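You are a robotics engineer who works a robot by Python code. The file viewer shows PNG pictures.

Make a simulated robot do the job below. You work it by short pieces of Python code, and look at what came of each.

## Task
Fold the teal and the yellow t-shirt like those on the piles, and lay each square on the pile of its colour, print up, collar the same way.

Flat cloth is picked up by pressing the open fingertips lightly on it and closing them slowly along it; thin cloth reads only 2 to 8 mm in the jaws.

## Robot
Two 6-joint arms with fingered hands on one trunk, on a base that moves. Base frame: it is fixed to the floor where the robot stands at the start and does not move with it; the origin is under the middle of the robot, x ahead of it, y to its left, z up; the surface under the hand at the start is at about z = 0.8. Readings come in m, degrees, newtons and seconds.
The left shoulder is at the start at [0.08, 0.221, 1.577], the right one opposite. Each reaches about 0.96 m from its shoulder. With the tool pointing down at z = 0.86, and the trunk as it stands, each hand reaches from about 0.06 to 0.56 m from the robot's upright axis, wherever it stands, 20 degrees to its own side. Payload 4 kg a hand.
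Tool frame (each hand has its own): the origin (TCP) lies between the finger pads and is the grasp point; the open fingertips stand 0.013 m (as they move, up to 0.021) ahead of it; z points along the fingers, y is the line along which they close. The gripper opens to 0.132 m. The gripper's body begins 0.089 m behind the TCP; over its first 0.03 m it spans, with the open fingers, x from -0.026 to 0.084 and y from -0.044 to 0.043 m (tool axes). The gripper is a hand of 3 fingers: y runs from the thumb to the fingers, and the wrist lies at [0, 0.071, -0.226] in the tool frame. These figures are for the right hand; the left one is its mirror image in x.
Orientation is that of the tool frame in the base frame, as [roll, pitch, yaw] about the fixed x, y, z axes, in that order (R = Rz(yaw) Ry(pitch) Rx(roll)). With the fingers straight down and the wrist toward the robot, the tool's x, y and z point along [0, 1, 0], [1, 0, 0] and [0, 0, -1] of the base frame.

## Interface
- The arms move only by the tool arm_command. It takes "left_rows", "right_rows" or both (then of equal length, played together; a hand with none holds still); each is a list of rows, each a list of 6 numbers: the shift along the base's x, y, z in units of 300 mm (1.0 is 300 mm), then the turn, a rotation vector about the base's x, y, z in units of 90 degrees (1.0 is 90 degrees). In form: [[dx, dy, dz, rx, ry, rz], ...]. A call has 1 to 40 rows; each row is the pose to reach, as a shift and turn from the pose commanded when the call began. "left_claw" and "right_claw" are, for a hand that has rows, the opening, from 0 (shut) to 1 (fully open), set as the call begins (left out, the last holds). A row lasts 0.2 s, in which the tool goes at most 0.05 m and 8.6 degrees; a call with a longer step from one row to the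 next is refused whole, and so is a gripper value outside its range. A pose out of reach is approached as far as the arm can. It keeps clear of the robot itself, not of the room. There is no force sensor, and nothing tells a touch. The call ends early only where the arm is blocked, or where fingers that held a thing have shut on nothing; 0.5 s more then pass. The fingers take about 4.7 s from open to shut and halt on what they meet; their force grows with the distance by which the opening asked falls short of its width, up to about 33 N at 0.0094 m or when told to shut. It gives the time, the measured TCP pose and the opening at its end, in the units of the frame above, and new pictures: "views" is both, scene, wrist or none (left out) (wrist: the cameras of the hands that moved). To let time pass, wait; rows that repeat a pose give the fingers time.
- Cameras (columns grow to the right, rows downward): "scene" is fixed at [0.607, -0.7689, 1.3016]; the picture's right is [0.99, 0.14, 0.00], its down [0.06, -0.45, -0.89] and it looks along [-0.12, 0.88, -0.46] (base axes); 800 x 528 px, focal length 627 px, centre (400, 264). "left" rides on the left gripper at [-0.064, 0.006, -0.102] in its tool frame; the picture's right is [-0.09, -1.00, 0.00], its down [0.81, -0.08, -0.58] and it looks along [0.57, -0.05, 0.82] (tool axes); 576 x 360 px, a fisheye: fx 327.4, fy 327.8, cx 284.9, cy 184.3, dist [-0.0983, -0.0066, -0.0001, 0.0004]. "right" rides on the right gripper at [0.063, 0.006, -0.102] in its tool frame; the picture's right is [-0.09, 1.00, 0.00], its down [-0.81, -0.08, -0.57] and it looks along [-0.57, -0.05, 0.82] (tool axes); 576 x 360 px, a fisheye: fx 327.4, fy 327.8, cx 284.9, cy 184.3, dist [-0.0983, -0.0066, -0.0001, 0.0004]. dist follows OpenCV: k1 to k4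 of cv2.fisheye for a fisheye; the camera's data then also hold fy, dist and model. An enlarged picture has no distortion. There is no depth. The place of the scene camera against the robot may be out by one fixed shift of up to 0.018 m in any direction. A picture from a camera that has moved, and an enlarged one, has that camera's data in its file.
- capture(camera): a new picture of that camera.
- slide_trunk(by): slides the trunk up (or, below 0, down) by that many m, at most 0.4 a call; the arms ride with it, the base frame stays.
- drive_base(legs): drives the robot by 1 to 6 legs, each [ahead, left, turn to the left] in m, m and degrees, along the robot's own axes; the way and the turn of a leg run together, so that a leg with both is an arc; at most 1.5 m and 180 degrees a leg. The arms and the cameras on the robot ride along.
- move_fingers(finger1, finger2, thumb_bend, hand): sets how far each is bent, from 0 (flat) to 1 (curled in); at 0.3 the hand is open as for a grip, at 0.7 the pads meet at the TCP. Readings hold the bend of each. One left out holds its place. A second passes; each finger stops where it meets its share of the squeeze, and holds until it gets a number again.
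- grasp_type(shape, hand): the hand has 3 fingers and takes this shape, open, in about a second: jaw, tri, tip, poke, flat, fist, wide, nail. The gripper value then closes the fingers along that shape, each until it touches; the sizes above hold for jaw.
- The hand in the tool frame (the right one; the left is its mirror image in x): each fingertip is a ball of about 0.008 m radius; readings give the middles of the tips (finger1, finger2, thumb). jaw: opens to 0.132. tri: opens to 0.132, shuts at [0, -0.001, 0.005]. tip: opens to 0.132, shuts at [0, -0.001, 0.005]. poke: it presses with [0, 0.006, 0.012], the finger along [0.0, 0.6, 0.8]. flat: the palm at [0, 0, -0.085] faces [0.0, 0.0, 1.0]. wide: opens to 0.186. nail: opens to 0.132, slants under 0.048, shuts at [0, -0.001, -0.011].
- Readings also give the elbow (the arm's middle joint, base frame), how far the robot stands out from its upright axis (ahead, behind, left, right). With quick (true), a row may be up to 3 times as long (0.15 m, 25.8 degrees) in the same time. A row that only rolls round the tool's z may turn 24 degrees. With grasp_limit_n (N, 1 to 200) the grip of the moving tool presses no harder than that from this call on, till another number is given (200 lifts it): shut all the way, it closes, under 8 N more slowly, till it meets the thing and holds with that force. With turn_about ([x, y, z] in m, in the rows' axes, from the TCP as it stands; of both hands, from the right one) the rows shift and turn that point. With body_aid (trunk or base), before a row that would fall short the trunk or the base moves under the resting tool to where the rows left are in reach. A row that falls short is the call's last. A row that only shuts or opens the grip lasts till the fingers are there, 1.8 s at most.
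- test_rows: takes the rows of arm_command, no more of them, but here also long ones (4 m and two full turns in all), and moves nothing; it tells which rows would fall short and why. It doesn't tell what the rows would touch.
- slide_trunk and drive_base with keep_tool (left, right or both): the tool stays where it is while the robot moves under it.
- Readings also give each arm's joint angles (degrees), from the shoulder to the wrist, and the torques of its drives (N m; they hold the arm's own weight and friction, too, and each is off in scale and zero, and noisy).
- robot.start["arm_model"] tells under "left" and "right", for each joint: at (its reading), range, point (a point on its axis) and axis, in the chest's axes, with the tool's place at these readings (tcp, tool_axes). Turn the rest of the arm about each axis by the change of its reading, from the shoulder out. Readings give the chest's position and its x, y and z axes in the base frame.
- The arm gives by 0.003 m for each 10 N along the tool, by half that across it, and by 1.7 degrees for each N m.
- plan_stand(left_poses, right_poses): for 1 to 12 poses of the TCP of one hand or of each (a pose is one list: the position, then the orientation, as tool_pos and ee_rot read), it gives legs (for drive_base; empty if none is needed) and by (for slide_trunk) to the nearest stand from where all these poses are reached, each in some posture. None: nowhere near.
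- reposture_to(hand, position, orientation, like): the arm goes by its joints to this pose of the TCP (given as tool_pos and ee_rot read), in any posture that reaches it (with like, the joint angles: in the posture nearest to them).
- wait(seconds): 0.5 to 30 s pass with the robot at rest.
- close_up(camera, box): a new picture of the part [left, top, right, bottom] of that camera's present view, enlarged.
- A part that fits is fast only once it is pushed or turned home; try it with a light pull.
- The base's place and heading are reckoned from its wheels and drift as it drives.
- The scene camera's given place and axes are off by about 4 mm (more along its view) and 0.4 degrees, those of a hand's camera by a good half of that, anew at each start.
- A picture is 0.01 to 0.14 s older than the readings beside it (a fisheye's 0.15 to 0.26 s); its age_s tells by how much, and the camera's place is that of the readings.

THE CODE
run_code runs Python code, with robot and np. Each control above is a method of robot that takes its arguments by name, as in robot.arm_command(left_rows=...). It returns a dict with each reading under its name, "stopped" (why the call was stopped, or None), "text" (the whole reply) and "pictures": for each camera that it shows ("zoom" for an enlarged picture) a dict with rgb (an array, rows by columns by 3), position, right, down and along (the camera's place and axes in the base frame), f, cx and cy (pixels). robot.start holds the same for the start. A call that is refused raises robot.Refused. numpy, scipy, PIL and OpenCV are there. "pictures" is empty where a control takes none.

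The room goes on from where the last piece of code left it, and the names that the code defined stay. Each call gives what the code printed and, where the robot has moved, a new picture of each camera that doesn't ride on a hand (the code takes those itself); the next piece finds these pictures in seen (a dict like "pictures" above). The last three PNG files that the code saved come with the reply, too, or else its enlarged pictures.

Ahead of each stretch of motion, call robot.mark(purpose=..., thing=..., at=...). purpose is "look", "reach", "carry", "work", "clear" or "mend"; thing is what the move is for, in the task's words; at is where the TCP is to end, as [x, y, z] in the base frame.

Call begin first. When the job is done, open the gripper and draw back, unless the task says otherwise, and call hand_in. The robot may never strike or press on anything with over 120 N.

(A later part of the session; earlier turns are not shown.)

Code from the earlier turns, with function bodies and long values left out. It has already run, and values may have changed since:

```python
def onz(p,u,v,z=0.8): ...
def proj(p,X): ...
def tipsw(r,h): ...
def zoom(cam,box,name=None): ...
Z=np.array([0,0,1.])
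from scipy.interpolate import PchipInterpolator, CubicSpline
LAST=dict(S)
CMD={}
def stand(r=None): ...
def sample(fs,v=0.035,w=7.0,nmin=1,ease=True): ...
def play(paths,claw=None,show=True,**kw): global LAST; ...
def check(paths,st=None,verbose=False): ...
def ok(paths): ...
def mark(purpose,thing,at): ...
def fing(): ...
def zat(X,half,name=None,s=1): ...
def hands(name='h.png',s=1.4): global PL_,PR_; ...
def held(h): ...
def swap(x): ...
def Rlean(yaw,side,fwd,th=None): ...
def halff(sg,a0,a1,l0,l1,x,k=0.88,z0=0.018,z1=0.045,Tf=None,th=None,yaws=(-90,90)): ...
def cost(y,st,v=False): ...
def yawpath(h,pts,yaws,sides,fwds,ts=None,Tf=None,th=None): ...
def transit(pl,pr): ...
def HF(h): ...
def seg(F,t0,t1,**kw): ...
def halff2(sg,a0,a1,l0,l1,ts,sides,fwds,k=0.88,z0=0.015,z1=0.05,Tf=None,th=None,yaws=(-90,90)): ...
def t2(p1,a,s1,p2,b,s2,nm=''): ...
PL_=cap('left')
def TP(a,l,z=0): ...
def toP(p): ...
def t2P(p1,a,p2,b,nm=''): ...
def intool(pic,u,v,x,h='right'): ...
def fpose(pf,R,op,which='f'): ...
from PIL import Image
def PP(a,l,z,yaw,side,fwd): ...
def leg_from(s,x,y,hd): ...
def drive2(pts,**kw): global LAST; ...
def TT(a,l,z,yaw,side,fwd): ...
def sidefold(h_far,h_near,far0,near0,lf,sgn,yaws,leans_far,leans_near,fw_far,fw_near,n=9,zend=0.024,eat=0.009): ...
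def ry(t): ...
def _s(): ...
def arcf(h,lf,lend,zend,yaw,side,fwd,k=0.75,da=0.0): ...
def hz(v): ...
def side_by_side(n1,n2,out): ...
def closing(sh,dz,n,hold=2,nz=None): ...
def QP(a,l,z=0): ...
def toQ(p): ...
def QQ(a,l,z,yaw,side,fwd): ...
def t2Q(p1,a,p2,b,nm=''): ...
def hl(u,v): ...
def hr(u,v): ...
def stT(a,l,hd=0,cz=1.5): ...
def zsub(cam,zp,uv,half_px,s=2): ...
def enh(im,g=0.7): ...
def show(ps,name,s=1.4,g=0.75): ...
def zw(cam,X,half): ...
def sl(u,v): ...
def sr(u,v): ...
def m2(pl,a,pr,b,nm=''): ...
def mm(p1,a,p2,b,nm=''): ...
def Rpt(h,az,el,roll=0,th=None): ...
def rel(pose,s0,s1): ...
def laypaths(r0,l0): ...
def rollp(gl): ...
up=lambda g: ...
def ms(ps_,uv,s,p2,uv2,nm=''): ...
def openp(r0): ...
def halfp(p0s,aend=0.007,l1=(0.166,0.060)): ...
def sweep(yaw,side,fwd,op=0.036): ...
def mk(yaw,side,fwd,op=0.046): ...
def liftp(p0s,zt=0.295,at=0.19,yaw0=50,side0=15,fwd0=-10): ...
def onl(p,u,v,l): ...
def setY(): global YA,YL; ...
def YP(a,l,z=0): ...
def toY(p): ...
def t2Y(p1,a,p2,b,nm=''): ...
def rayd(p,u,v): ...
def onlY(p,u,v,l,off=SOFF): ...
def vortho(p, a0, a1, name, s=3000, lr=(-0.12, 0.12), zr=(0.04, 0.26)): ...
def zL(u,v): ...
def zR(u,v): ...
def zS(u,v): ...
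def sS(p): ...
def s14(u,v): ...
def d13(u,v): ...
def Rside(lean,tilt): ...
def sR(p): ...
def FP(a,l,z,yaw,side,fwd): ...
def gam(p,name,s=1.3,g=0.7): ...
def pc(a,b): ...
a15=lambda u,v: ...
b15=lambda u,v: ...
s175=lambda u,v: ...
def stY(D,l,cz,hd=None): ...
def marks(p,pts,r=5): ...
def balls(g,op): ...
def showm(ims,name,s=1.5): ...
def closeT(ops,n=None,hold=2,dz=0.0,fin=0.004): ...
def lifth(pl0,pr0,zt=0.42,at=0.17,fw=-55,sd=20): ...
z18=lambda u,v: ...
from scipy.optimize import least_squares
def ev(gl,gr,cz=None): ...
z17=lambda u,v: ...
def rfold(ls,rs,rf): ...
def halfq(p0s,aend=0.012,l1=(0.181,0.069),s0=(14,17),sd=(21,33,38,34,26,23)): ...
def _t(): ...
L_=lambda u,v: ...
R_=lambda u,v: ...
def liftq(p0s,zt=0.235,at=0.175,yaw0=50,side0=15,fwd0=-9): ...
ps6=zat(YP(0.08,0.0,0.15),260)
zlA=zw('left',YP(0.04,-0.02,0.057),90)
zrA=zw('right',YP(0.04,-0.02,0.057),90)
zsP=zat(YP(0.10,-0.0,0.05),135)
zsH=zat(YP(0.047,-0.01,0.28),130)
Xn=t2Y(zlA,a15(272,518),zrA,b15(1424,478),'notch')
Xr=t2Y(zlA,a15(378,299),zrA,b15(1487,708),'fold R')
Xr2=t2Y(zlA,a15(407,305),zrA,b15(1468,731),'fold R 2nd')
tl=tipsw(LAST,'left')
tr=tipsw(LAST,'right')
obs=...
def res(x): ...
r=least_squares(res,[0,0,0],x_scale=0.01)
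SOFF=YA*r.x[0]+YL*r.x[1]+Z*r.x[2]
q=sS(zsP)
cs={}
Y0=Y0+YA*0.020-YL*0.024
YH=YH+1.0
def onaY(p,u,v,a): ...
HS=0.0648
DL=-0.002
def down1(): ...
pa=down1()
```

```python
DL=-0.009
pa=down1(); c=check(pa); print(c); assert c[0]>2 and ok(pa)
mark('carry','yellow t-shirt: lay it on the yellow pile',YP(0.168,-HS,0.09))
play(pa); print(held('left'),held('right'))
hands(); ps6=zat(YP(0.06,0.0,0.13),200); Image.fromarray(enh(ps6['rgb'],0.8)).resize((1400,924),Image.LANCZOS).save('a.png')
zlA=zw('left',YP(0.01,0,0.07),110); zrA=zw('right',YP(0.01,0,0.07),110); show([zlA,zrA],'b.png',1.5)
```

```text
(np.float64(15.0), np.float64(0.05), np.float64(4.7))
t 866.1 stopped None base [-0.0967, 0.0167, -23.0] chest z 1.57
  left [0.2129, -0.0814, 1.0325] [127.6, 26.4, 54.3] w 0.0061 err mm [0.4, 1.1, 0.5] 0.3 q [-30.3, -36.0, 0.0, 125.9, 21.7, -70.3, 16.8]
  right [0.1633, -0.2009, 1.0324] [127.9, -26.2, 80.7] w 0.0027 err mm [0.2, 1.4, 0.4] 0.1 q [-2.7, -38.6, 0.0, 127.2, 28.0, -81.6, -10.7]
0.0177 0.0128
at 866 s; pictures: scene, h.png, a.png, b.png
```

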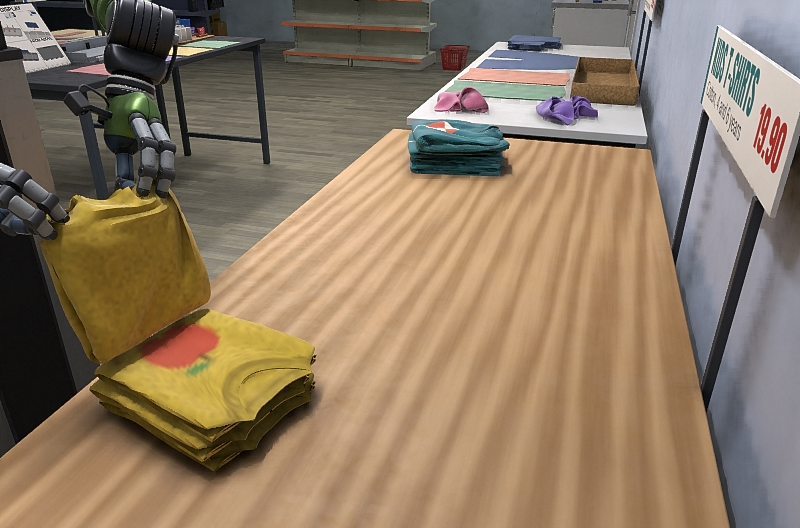

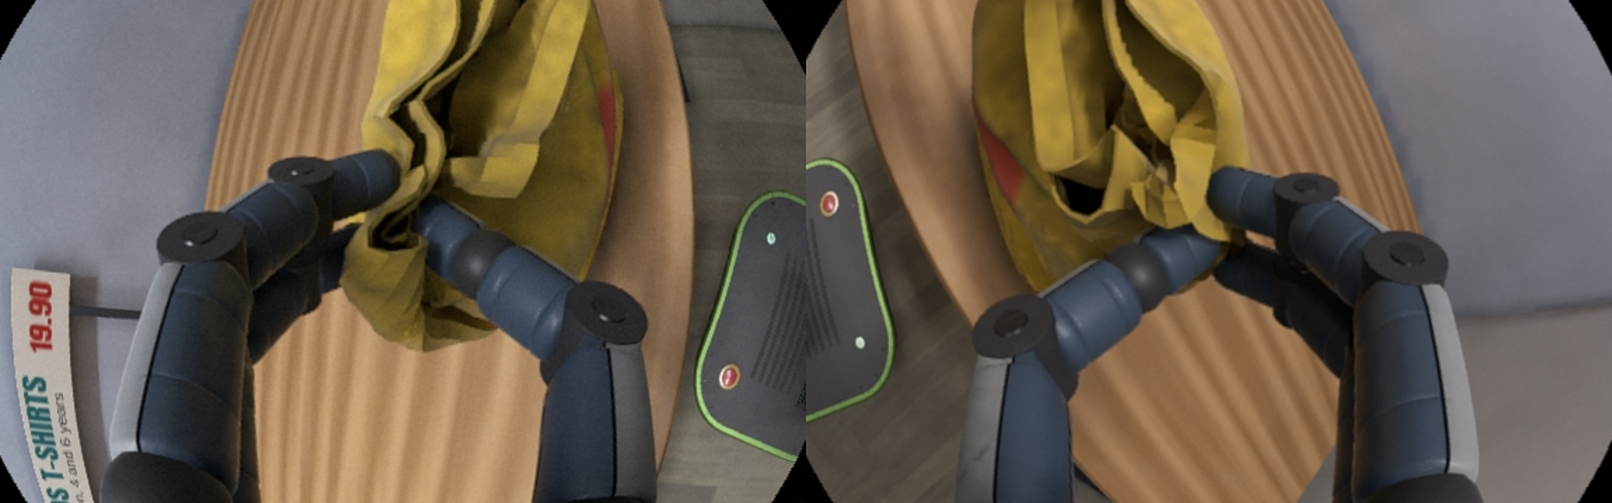

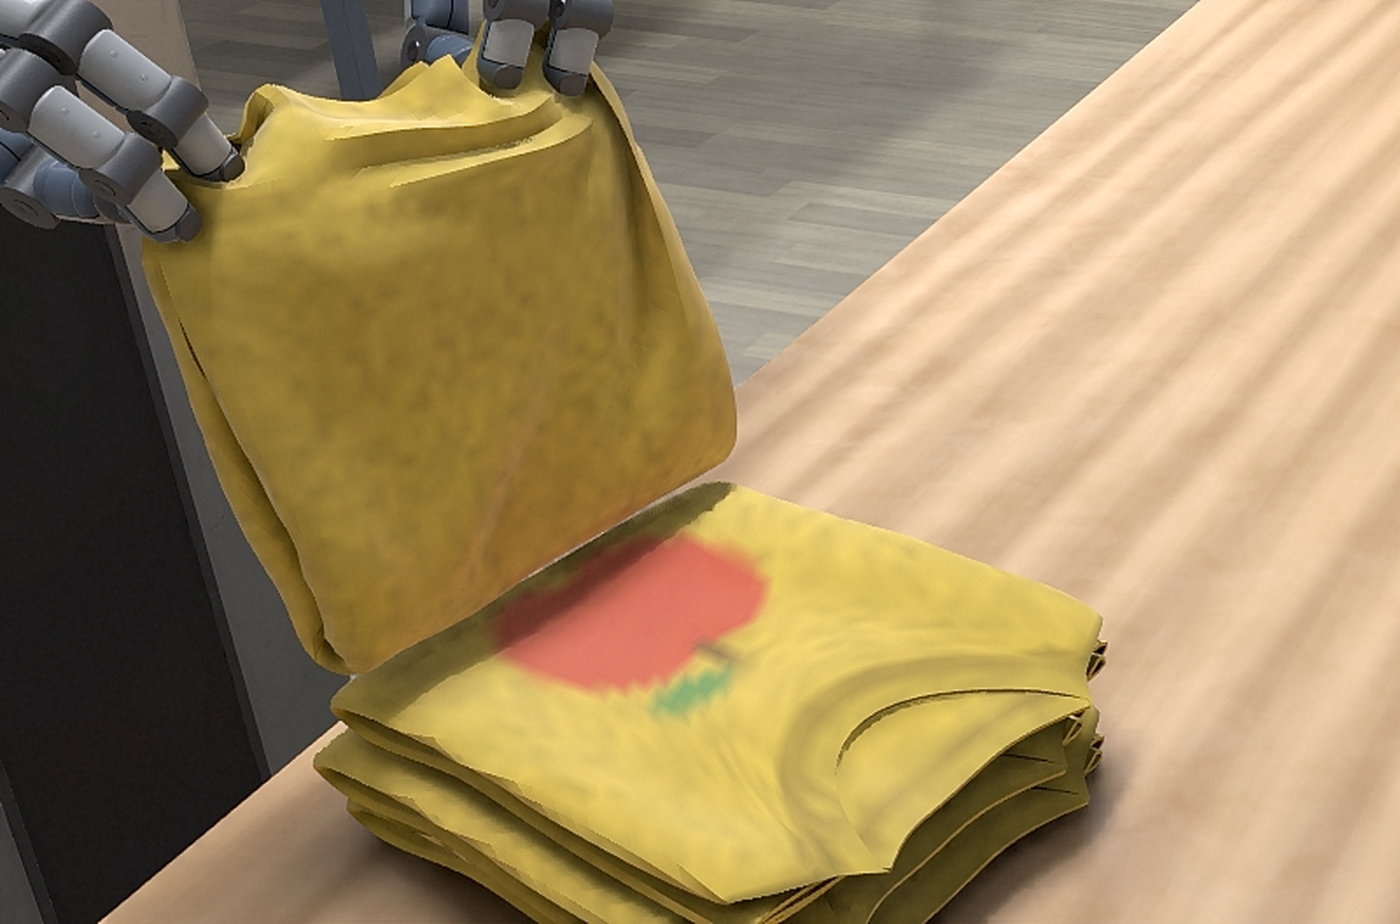

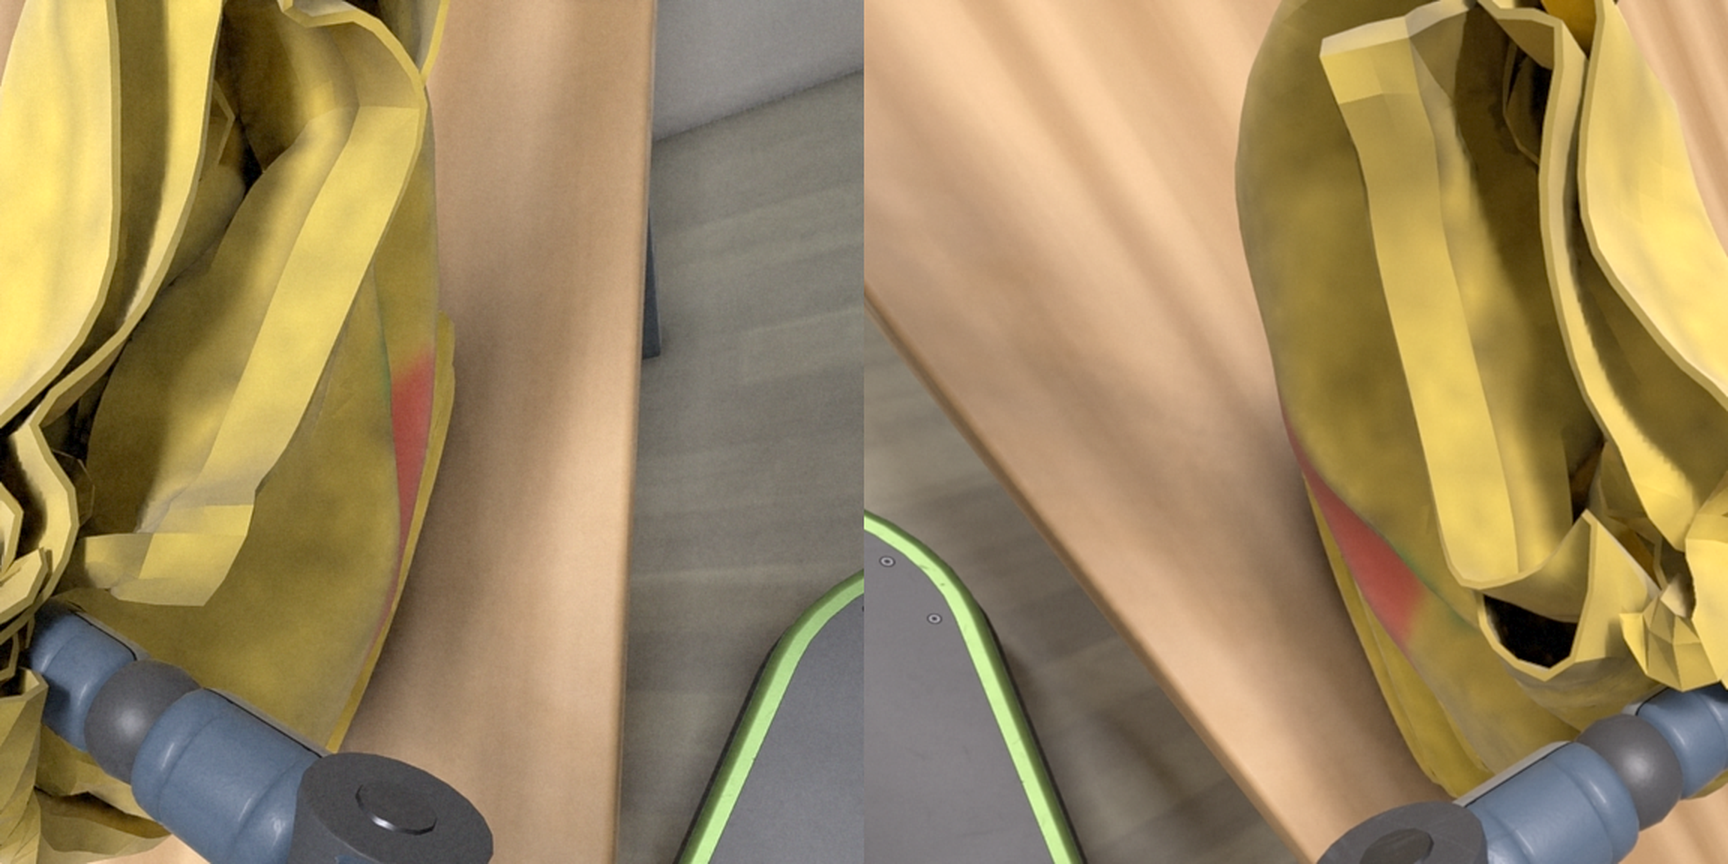

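```python
def _t():
    fs={}
    for h,s in (('left',1),('right',-1)):
        pts=[CMD[h][0]]+[YP(a,s*HS+dl,z) for a,dl,z in ((-0.030,-0.009,0.218),(-0.015,-0.008,0.205),(0.024,-0.006,0.189),(0.078,-0.003,0.156),(0.124,-0.001,0.118),(0.140,0,0.104))]
        fs[h]=yawpath(h,pts,s*np.array([0,0,1,9,24,39,45]),s*np.array([30,30,30,31,33,33,35]),[-48,-48,-47,-44,-36,-24,-16],ts=[0,0.07,0.18,0.38,0.65,0.89,1],th=YH)
    return sample(fs,0.02,5.5)
pa=_t(); c=check(pa); print(len(pa['left']),c); assert c[0]>2 and c[1]>0.02 and ok(pa)
play(pa); print(held('left'),held('right'))
hands(); ps6=zat(YP(0.09,0.0,0.07),170); Image.fromarray(enh(ps6['rgb'],0.8)).resize((1400,924),Image.LANCZOS).save('a.png')
zlA=zoom('left',[330,60,576,360]); zrA=zoom('right',[0,60,246,360]); show([zlA,zrA],'b.png',1.4)
```

```text
15 (np.float64(21.4), np.float64(0.05), np.float64(6.5))
t 869.8 stopped None base [-0.0967, 0.0167, -23.0] chest z 1.5701
  left [0.3746, -0.1384, 0.9042] [-164.7, 35.7, 117.6] w 0.0057 err mm [0.6, 0.9, 0.2] 0.2 q [-0.9, 8.0, 0.0, 64.8, 58.8, -95.8, 25.9]
  right [0.3254, -0.2587, 0.9043] [-164.7, -35.5, 17.8] w 0.0023 err mm [0.8, 0.5, 0.3] 0.3 q [5.5, 9.6, 0.0, 62.9, 55.6, -102.1, 21.5]
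0.0168 0.0113
at 871 s; pictures: scene, h.png, a.png, b.png
```

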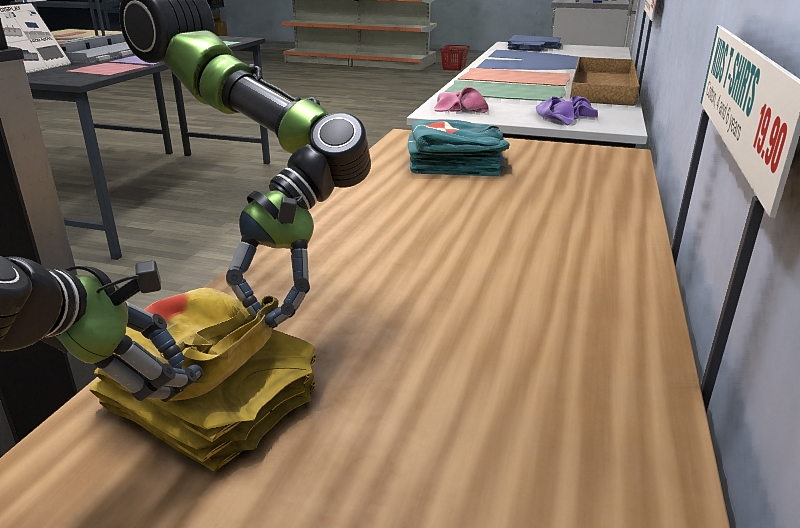

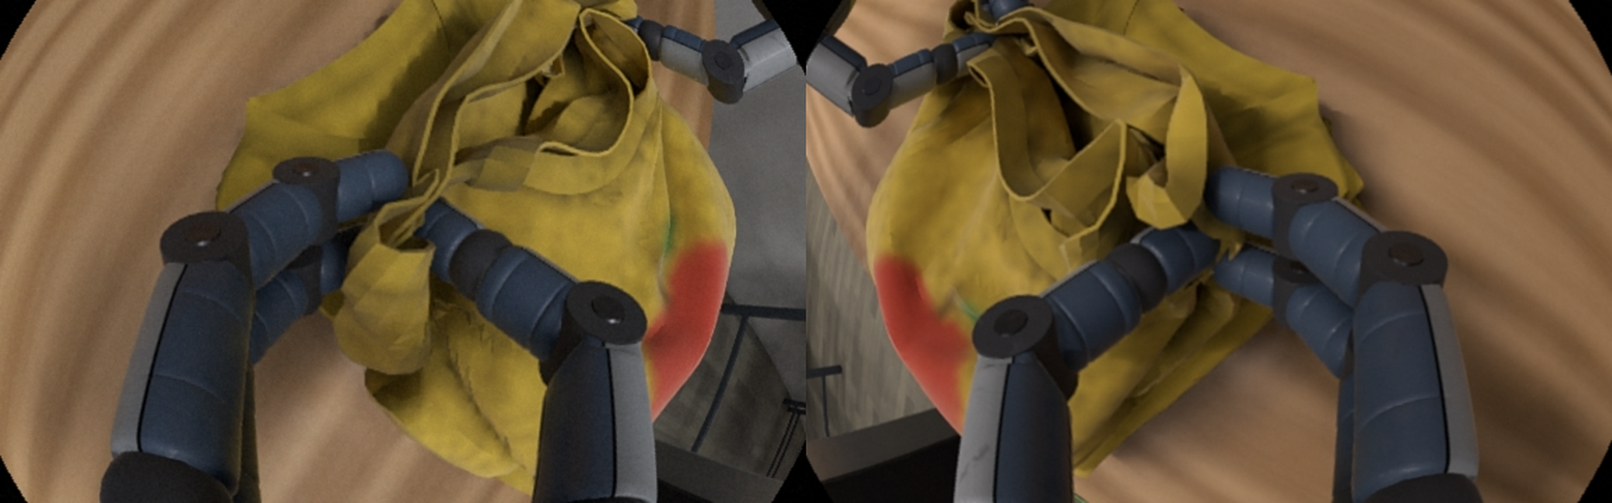

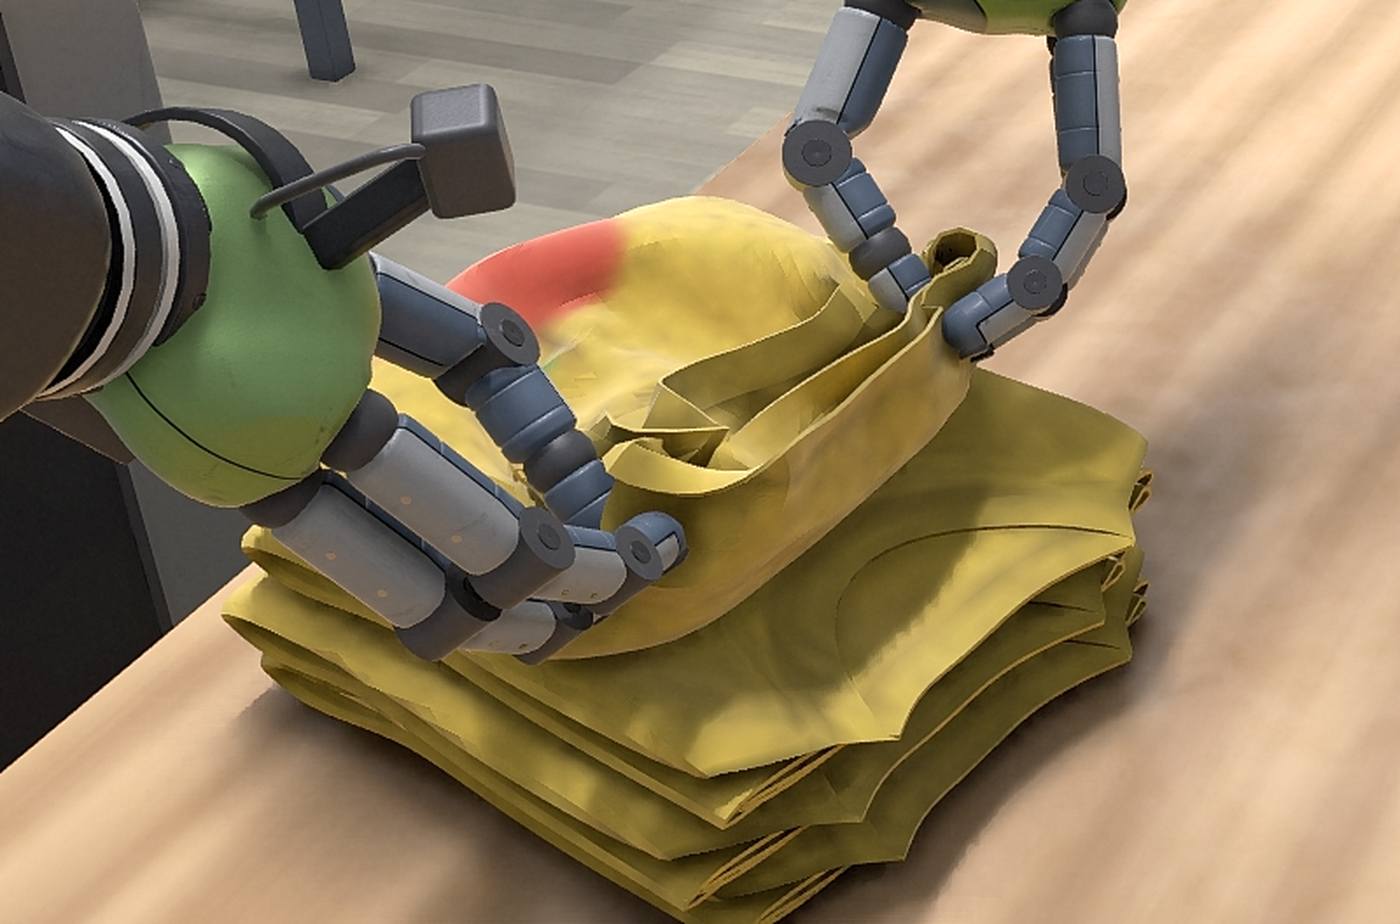

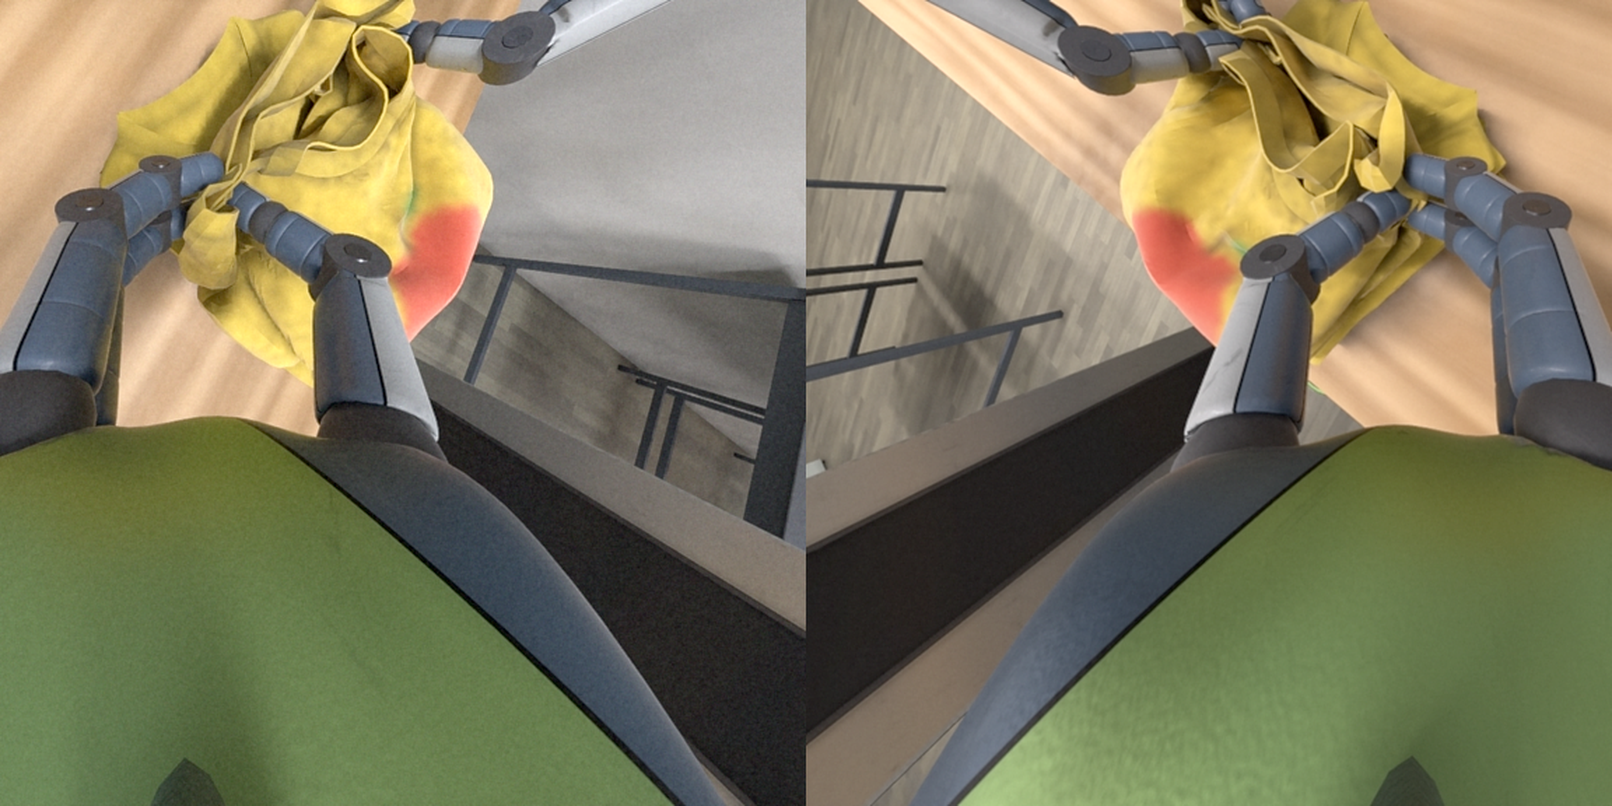

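```python
def _t():
    fs={}
    for h,s in (('left',1),('right',-1)):
        pts=[CMD[h][0]]+[YP(a,s*l,z) for a,l,z in ((0.153,0.0655,0.098),(0.164,0.0665,0.093))]
        fs[h]=yawpath(h,pts,s*np.array([45,49,52]),s*np.array([35,37,39]),[-16,-10,-5],th=YH)
    return sample(fs,0.012,4)
pa=_t(); c=check(pa); print(len(pa['left']),c); assert c[0]>2 and c[1]>0.02 and ok(pa)
play(pa); print(held('left'),held('right'))
print([np.round(toY(x),3).tolist() for h in ('left','right') for x in tipsw(LAST,h)])
hands(); ps6=zat(YP(0.09,0.0,0.07),170); Image.fromarray(enh(ps6['rgb'],0.8)).resize((1400,924),Image.LANCZOS).save('a.png')
zlA=zoom('left',[250,0,550,330]); zrA=zoom('right',[20,0,320,330]); show([zlA,zrA],'b.png',1.5)
```

```text
5 (np.float64(18.5), np.float64(0.06), np.float64(9.6))
t 876.9 stopped None base [-0.0967, 0.0167, -23.0] chest z 1.57
  left [0.3971, -0.1455, 0.8931] [-150.4, 26.6, 126.6] w 0.0057 err mm [0.3, 1.4, 0.1] 0.4 q [1.1, 23.5, 0.0, 36.7, 63.1, -98.8, 26.3]
  right [0.3464, -0.2686, 0.8936] [-150.0, -26.8, 8.3] w 0.0023 err mm [0.3, 1.3, 0.6] 0.1 q [6.6, 26.6, 0.0, 31.4, 58.9, -103.0, 21.4]
0.0168 0.0113
[[0.178, 0.063, 0.092], [0.162, 0.077, 0.08], [0.158, 0.062, 0.097], [0.179, -0.063, 0.092], [0.16, -0.073, 0.081], [0.162, -0.062, 0.093]]
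at 877 s; pictures: scene, h.png, a.png, b.png
```

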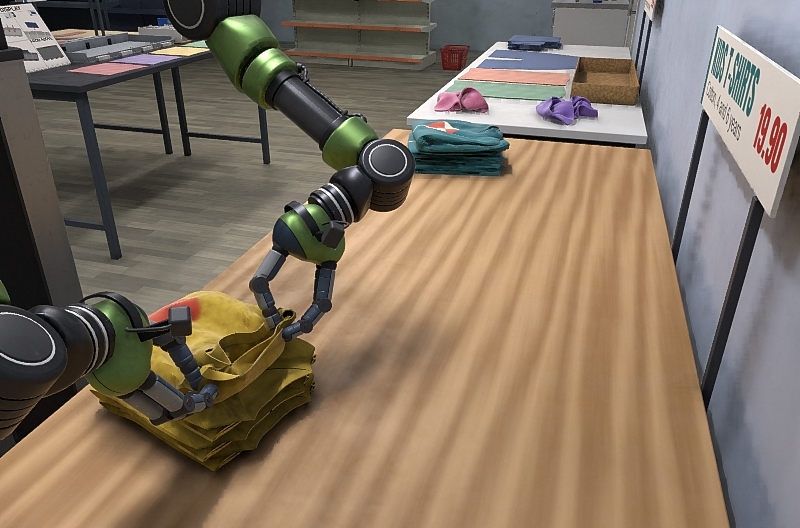

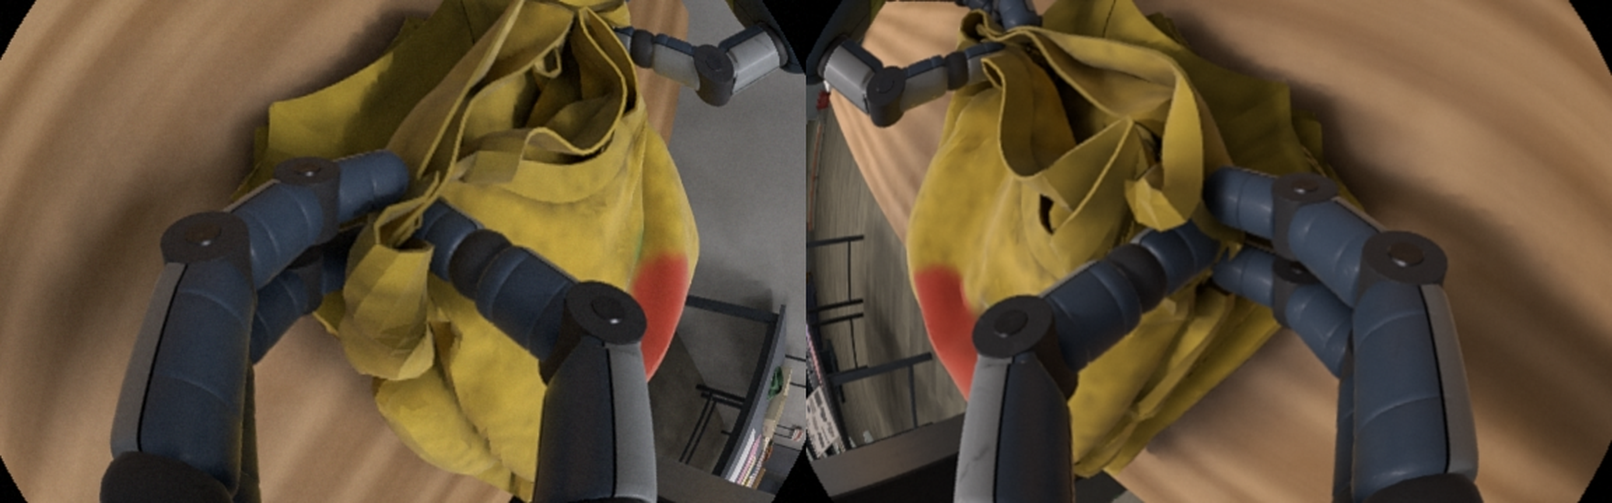

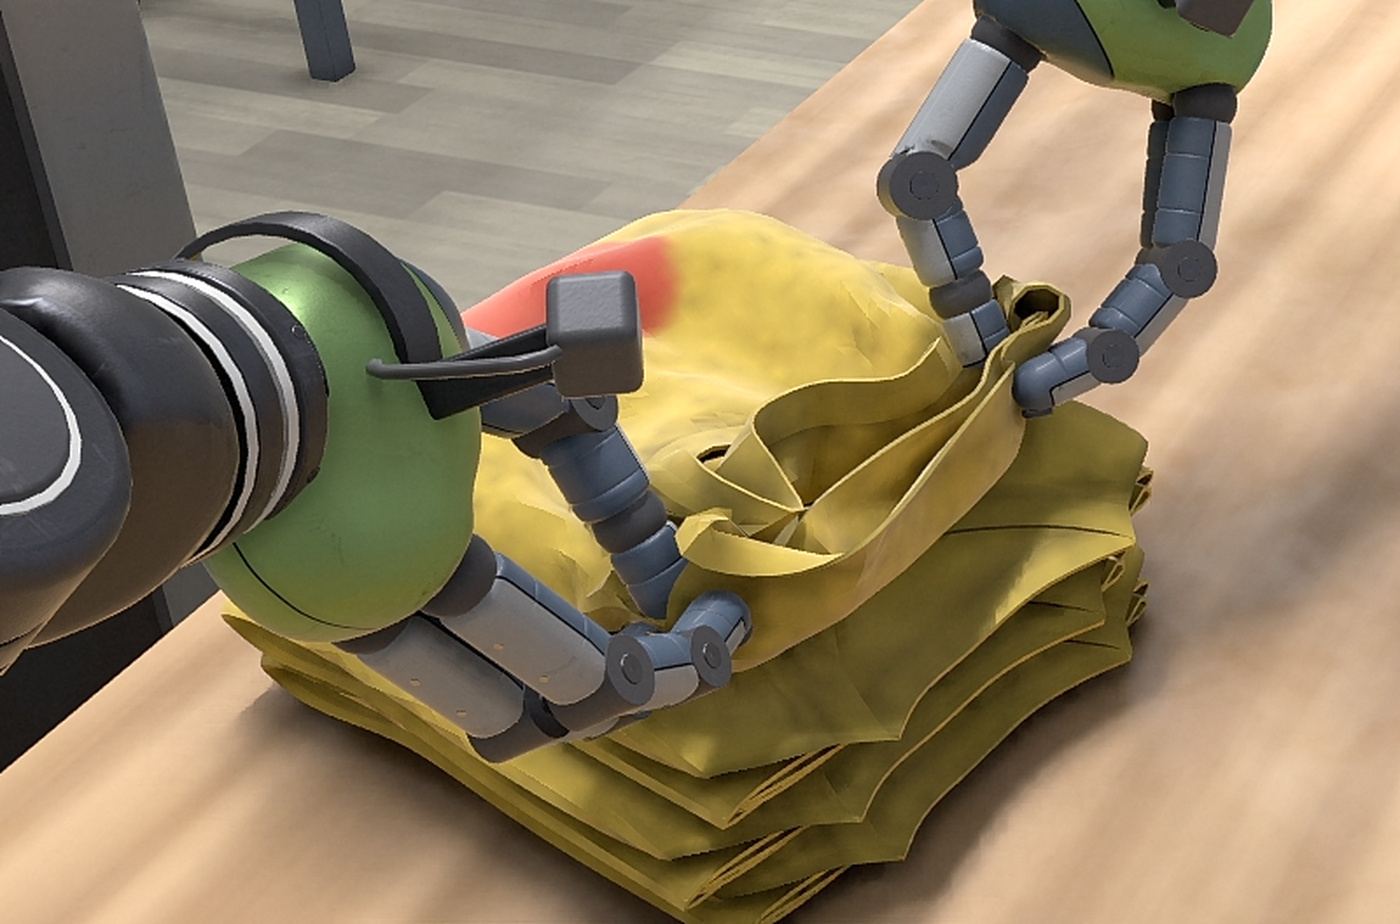

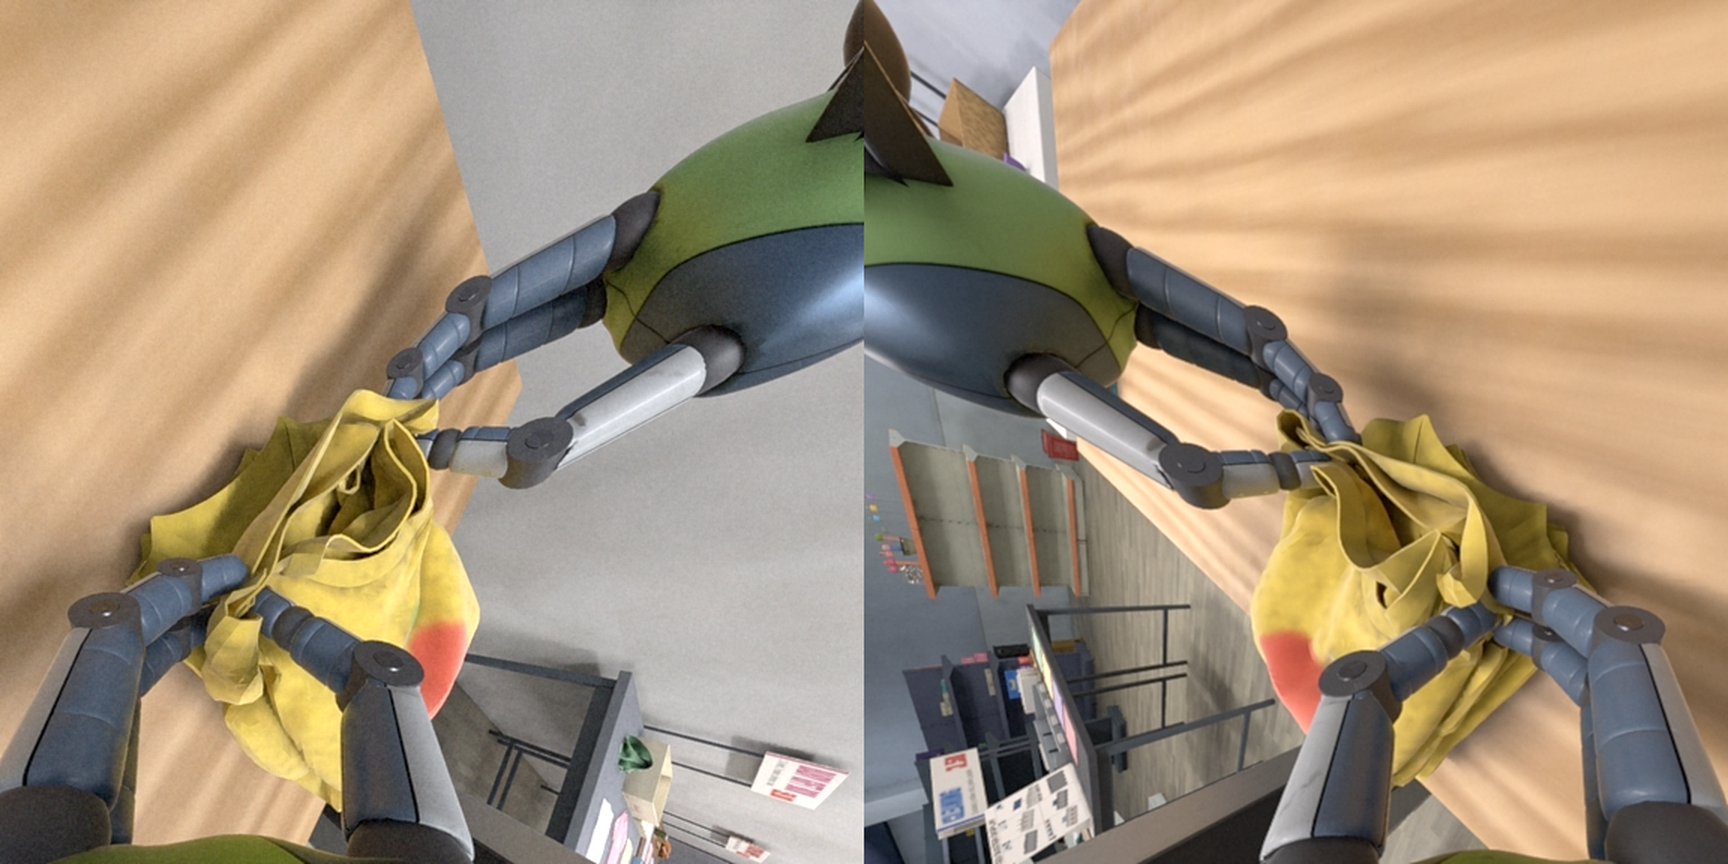

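```python
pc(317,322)
q=sS(ps6)
t2Y(q,s175(940,340),PR_,hr(985,58),'L neck tip'); t2Y(q,s175(800,512),PR_,hr(1130,118),'R neck tip'); t2Y(PL_,hl(585,12),PR_,hr(1130,118),'R neck tip')
t2Y(q,s175(757,420),PR_,hr(1020,175),'back collar bend'); t2Y(q,s175(845,555),PR_,hr(1183,68),'hem bend')
t2Y(q,s175(668,240),PR_,hr(965,305),'apple top left?'); t2Y(PL_,hl(685,256),PR_,hr(917,268),'?')
for l in (0.06,0.075,0.085): print('fold top L',np.round(onlY(ps6,*s175(700,210),l,SOFF),3))
```

```text
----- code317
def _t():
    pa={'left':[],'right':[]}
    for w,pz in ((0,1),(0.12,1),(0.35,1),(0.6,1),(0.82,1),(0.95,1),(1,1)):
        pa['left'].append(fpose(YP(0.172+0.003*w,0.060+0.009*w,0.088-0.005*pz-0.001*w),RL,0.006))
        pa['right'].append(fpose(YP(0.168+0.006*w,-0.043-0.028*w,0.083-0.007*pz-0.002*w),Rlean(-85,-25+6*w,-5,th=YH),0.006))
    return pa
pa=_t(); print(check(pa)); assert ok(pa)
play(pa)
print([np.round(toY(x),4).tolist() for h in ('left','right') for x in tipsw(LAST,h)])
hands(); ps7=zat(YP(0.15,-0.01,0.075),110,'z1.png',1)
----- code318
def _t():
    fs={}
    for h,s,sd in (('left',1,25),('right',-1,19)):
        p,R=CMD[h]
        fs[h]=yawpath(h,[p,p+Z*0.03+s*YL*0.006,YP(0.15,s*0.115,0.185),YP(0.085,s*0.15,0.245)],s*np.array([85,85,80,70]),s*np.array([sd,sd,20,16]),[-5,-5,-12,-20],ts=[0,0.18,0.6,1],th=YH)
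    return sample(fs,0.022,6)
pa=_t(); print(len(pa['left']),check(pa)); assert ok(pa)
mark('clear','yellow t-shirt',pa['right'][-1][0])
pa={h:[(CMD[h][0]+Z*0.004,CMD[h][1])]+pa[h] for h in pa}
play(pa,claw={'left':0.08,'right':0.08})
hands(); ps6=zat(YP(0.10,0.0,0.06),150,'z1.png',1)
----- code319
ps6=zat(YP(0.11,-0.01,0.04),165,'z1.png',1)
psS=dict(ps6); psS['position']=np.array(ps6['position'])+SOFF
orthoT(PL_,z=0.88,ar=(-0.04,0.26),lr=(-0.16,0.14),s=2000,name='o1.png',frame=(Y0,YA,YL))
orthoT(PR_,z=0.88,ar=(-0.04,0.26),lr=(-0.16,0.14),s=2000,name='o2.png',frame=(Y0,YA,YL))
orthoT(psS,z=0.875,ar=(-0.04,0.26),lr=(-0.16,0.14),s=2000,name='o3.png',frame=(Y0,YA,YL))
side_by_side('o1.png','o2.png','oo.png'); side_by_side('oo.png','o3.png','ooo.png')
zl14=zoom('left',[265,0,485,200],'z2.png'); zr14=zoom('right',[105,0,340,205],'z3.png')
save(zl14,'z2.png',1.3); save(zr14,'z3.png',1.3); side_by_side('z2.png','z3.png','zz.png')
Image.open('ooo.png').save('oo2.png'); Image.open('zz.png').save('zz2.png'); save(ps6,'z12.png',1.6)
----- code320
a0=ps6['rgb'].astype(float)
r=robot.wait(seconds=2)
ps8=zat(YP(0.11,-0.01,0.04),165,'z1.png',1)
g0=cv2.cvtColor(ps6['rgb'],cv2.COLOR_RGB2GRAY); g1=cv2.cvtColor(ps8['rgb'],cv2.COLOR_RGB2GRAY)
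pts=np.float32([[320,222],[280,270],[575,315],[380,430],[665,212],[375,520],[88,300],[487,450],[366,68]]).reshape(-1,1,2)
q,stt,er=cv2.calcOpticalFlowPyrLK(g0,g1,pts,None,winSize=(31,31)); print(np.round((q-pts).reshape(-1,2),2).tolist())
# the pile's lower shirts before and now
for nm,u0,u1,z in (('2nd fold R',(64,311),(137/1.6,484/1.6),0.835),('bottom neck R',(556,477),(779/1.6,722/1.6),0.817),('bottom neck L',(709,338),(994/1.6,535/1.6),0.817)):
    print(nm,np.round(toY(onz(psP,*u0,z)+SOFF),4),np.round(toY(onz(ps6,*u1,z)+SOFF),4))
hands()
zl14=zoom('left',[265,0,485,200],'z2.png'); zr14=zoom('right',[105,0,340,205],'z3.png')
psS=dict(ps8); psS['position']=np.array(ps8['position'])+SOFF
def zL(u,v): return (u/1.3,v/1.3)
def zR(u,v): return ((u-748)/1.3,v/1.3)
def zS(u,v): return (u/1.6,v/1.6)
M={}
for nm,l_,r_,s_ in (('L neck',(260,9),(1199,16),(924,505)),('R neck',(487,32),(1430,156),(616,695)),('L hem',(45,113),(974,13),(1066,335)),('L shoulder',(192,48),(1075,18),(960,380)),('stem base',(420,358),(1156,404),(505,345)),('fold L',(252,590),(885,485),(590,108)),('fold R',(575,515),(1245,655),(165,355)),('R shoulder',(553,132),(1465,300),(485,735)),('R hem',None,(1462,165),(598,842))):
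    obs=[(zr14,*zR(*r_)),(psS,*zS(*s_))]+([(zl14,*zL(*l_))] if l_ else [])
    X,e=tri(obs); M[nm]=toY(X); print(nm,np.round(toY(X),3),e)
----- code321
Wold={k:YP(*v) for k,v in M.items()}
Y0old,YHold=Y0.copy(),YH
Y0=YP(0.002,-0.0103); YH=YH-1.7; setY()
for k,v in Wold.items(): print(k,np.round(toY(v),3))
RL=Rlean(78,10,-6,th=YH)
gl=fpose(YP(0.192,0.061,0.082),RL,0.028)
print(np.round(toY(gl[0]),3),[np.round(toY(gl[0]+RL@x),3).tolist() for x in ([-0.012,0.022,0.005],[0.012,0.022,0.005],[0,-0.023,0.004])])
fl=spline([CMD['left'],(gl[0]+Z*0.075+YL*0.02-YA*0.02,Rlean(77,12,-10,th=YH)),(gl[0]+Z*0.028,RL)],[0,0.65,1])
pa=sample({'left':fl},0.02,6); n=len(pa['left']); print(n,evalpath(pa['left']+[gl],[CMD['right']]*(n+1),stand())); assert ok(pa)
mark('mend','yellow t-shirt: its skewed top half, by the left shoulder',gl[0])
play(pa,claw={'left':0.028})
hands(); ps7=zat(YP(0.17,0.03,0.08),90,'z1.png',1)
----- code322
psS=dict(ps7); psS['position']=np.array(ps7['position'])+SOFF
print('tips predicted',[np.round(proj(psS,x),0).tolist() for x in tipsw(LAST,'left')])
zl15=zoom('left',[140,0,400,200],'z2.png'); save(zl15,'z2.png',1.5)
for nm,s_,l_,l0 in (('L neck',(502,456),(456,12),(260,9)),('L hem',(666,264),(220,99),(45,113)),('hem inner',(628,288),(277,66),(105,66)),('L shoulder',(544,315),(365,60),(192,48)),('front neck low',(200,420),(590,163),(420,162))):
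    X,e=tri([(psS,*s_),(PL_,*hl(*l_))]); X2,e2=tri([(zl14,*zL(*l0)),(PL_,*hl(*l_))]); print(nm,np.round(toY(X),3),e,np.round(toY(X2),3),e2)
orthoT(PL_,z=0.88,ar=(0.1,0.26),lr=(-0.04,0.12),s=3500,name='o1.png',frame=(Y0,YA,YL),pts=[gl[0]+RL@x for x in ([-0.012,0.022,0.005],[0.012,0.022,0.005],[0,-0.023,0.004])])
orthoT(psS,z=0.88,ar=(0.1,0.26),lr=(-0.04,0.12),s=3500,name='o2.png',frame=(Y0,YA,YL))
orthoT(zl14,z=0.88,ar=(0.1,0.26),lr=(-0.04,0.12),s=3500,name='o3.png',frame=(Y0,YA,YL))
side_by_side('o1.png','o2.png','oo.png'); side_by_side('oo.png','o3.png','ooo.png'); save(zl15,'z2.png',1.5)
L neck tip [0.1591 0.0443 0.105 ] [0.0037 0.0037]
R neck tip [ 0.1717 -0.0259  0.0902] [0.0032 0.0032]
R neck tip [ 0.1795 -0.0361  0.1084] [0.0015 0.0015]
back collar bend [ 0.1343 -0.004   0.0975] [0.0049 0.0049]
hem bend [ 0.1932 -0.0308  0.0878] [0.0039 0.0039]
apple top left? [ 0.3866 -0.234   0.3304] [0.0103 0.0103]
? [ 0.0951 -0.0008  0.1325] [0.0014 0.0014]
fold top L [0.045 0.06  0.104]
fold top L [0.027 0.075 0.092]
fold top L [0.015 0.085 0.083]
at 877 s; pictures: none, as the robot has not moved
```

```python
def _t(show=False):
    pa={}
    for h,s in (('left',1),('right',-1)):
        p,R=CMD[h]; op0=0.005 if s>0 else 0.001
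        t0=toY(p+R@np.array([0,-op0/2-0.009,0.004])); zl=0.0845 if s>0 else 0.082; ex=0.0 if s>0 else 0.002
        keys=[0,4,6,9,12,14,18]
        th=np.array([t0,[t0[0]+0.002,t0[1]+s*0.002,0.090],[t0[0]+0.005,t0[1]+s*0.006,zl],[0.174,s*(0.079+ex),zl],[0.187,s*0.098,0.089],[0.189,s*0.112,0.105],[0.175,s*0.105,0.165]])
        ori=np.array([[52,39,-5],[54,29,-5],[57,23,-5],[60,19,-6],[63,18,-7],[66,18,-9],[72,20,-14]],float)
        ft=PchipInterpolator(keys,th); fo=PchipInterpolator(keys,ori); rows=[]
        for i in range(1,19):
            op=min(0.032,op0+0.0056*max(i-0.5,0)); y,sd,fw=fo(i)
            rows.append(fpose(YP(*ft(i)),Rlean(s*y,s*sd,fw,th=YH),op,'t'))
            if show and i<15: print(h[0],i,[np.round(toY(x),3).tolist() for x in balls(rows[-1],op)])
        pa[h]=rows
    return pa
pa=_t(True); print(len(pa['left']),check(pa),ok(pa))
```

```text
l 1 [[0.182, 0.067, 0.088], [0.164, 0.078, 0.078], [0.157, 0.057, 0.094]]
l 2 [[0.186, 0.071, 0.085], [0.167, 0.083, 0.076], [0.158, 0.057, 0.093]]
l 3 [[0.19, 0.077, 0.082], [0.171, 0.088, 0.073], [0.158, 0.058, 0.092]]
l 4 [[0.194, 0.082, 0.079], [0.175, 0.094, 0.071], [0.159, 0.059, 0.09]]
l 5 [[0.197, 0.089, 0.075], [0.178, 0.101, 0.067], [0.16, 0.06, 0.087]]
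l 6 [[0.199, 0.095, 0.073], [0.179, 0.106, 0.066], [0.162, 0.063, 0.085]]
l 7 [[0.202, 0.1, 0.074], [0.182, 0.112, 0.068], [0.165, 0.067, 0.085]]
l 8 [[0.206, 0.107, 0.075], [0.185, 0.118, 0.069], [0.17, 0.073, 0.085]]
l 9 [[0.209, 0.114, 0.075], [0.189, 0.125, 0.069], [0.174, 0.079, 0.085]]
l 10 [[0.214, 0.12, 0.076], [0.193, 0.131, 0.07], [0.179, 0.085, 0.085]]
l 11 [[0.218, 0.127, 0.078], [0.197, 0.138, 0.072], [0.184, 0.091, 0.087]]
l 12 [[0.221, 0.135, 0.08], [0.2, 0.145, 0.074], [0.187, 0.098, 0.089]]
l 13 [[0.221, 0.144, 0.086], [0.2, 0.154, 0.08], [0.188, 0.107, 0.095]]
l 14 [[0.221, 0.15, 0.097], [0.199, 0.159, 0.09], [0.189, 0.112, 0.105]]
r 1 [[0.162, -0.077, 0.079], [0.181, -0.065, 0.089], [0.158, -0.058, 0.094]]
r 2 [[0.166, -0.082, 0.077], [0.185, -0.07, 0.087], [0.159, -0.059, 0.093]]
r 3 [[0.17, -0.087, 0.074], [0.189, -0.075, 0.083], [0.16, -0.059, 0.092]]
r 4 [[0.174, -0.093, 0.072], [0.193, -0.081, 0.08], [0.16, -0.06, 0.09]]
r 5 [[0.177, -0.1, 0.067], [0.196, -0.088, 0.075], [0.161, -0.061, 0.086]]
r 6 [[0.181, -0.108, 0.064], [0.2, -0.096, 0.071], [0.163, -0.064, 0.082]]
r 7 [[0.183, -0.113, 0.065], [0.203, -0.102, 0.072], [0.166, -0.068, 0.082]]
r 8 [[0.186, -0.12, 0.066], [0.206, -0.109, 0.072], [0.17, -0.075, 0.082]]
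r 9 [[0.189, -0.127, 0.067], [0.209, -0.116, 0.073], [0.174, -0.081, 0.082]]
r 10 [[0.193, -0.133, 0.068], [0.214, -0.122, 0.074], [0.179, -0.087, 0.083]]
r 11 [[0.197, -0.138, 0.071], [0.218, -0.128, 0.077], [0.184, -0.092, 0.086]]
r 12 [[0.2, -0.145, 0.074], [0.221, -0.135, 0.08], [0.187, -0.098, 0.089]]
r 13 [[0.2, -0.153, 0.081], [0.221, -0.144, 0.087], [0.188, -0.107, 0.095]]
r 14 [[0.199, -0.159, 0.09], [0.221, -0.15, 0.097], [0.189, -0.112, 0.105]]
18 (np.float64(22.9), np.float64(0.065), np.float64(6.0)) True
at 877 s; pictures: scene
```

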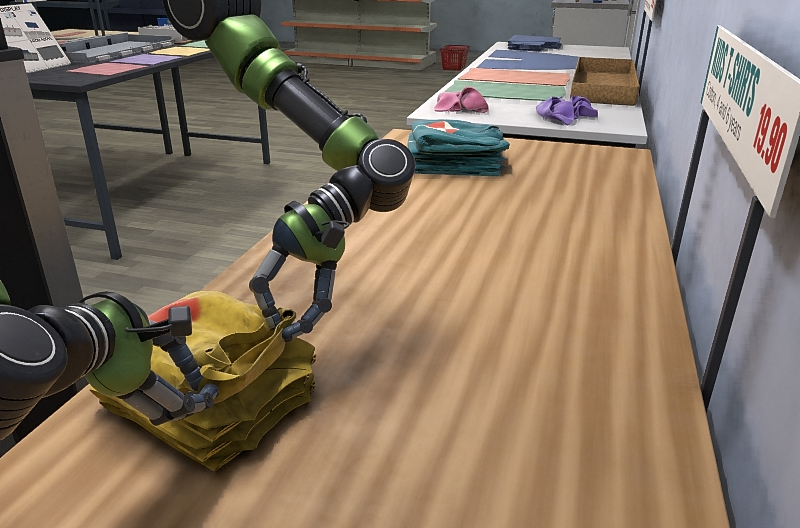

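```python
PREL=pa
mark('work','yellow t-shirt: lay the shoulders flat',PREL['right'][11][0])
play({h:PREL[h][:9] for h in PREL},claw={'left':0.032,'right':0.032})
print([np.round(toY(x),3).tolist() for h in ('left','right') for x in tipsw(LAST,h)])
hands(); ps6=zat(YP(0.11,0.0,0.07),160); Image.fromarray(enh(ps6['rgb'],0.8)).resize((1400,924),Image.LANCZOS).save('a.png')
```

```text
t 879.3 stopped None base [-0.0967, 0.0167, -23.0] chest z 1.57
  left [0.4309, -0.1225, 0.8826] [-166.2, 14.5, 129.4] w 0.0327 err mm [0.2, 1.1, 0.1] 0.1 q [-1.2, 19.5, 0.0, 51.1, 52.2, -91.2, 47.3]
  right [0.3533, -0.3108, 0.8806] [-166.2, -14.7, 6.0] w 0.0319 err mm [0.4, 1.3, 0.6] 0.2 q [4.4, 21.2, 0.0, 48.1, 49.5, -95.4, 41.8]
[[0.209, 0.115, 0.075], [0.189, 0.126, 0.069], [0.174, 0.08, 0.084], [0.21, -0.115, 0.074], [0.189, -0.126, 0.067], [0.174, -0.078, 0.082]]
at 880 s; pictures: scene, h.png, a.png
```

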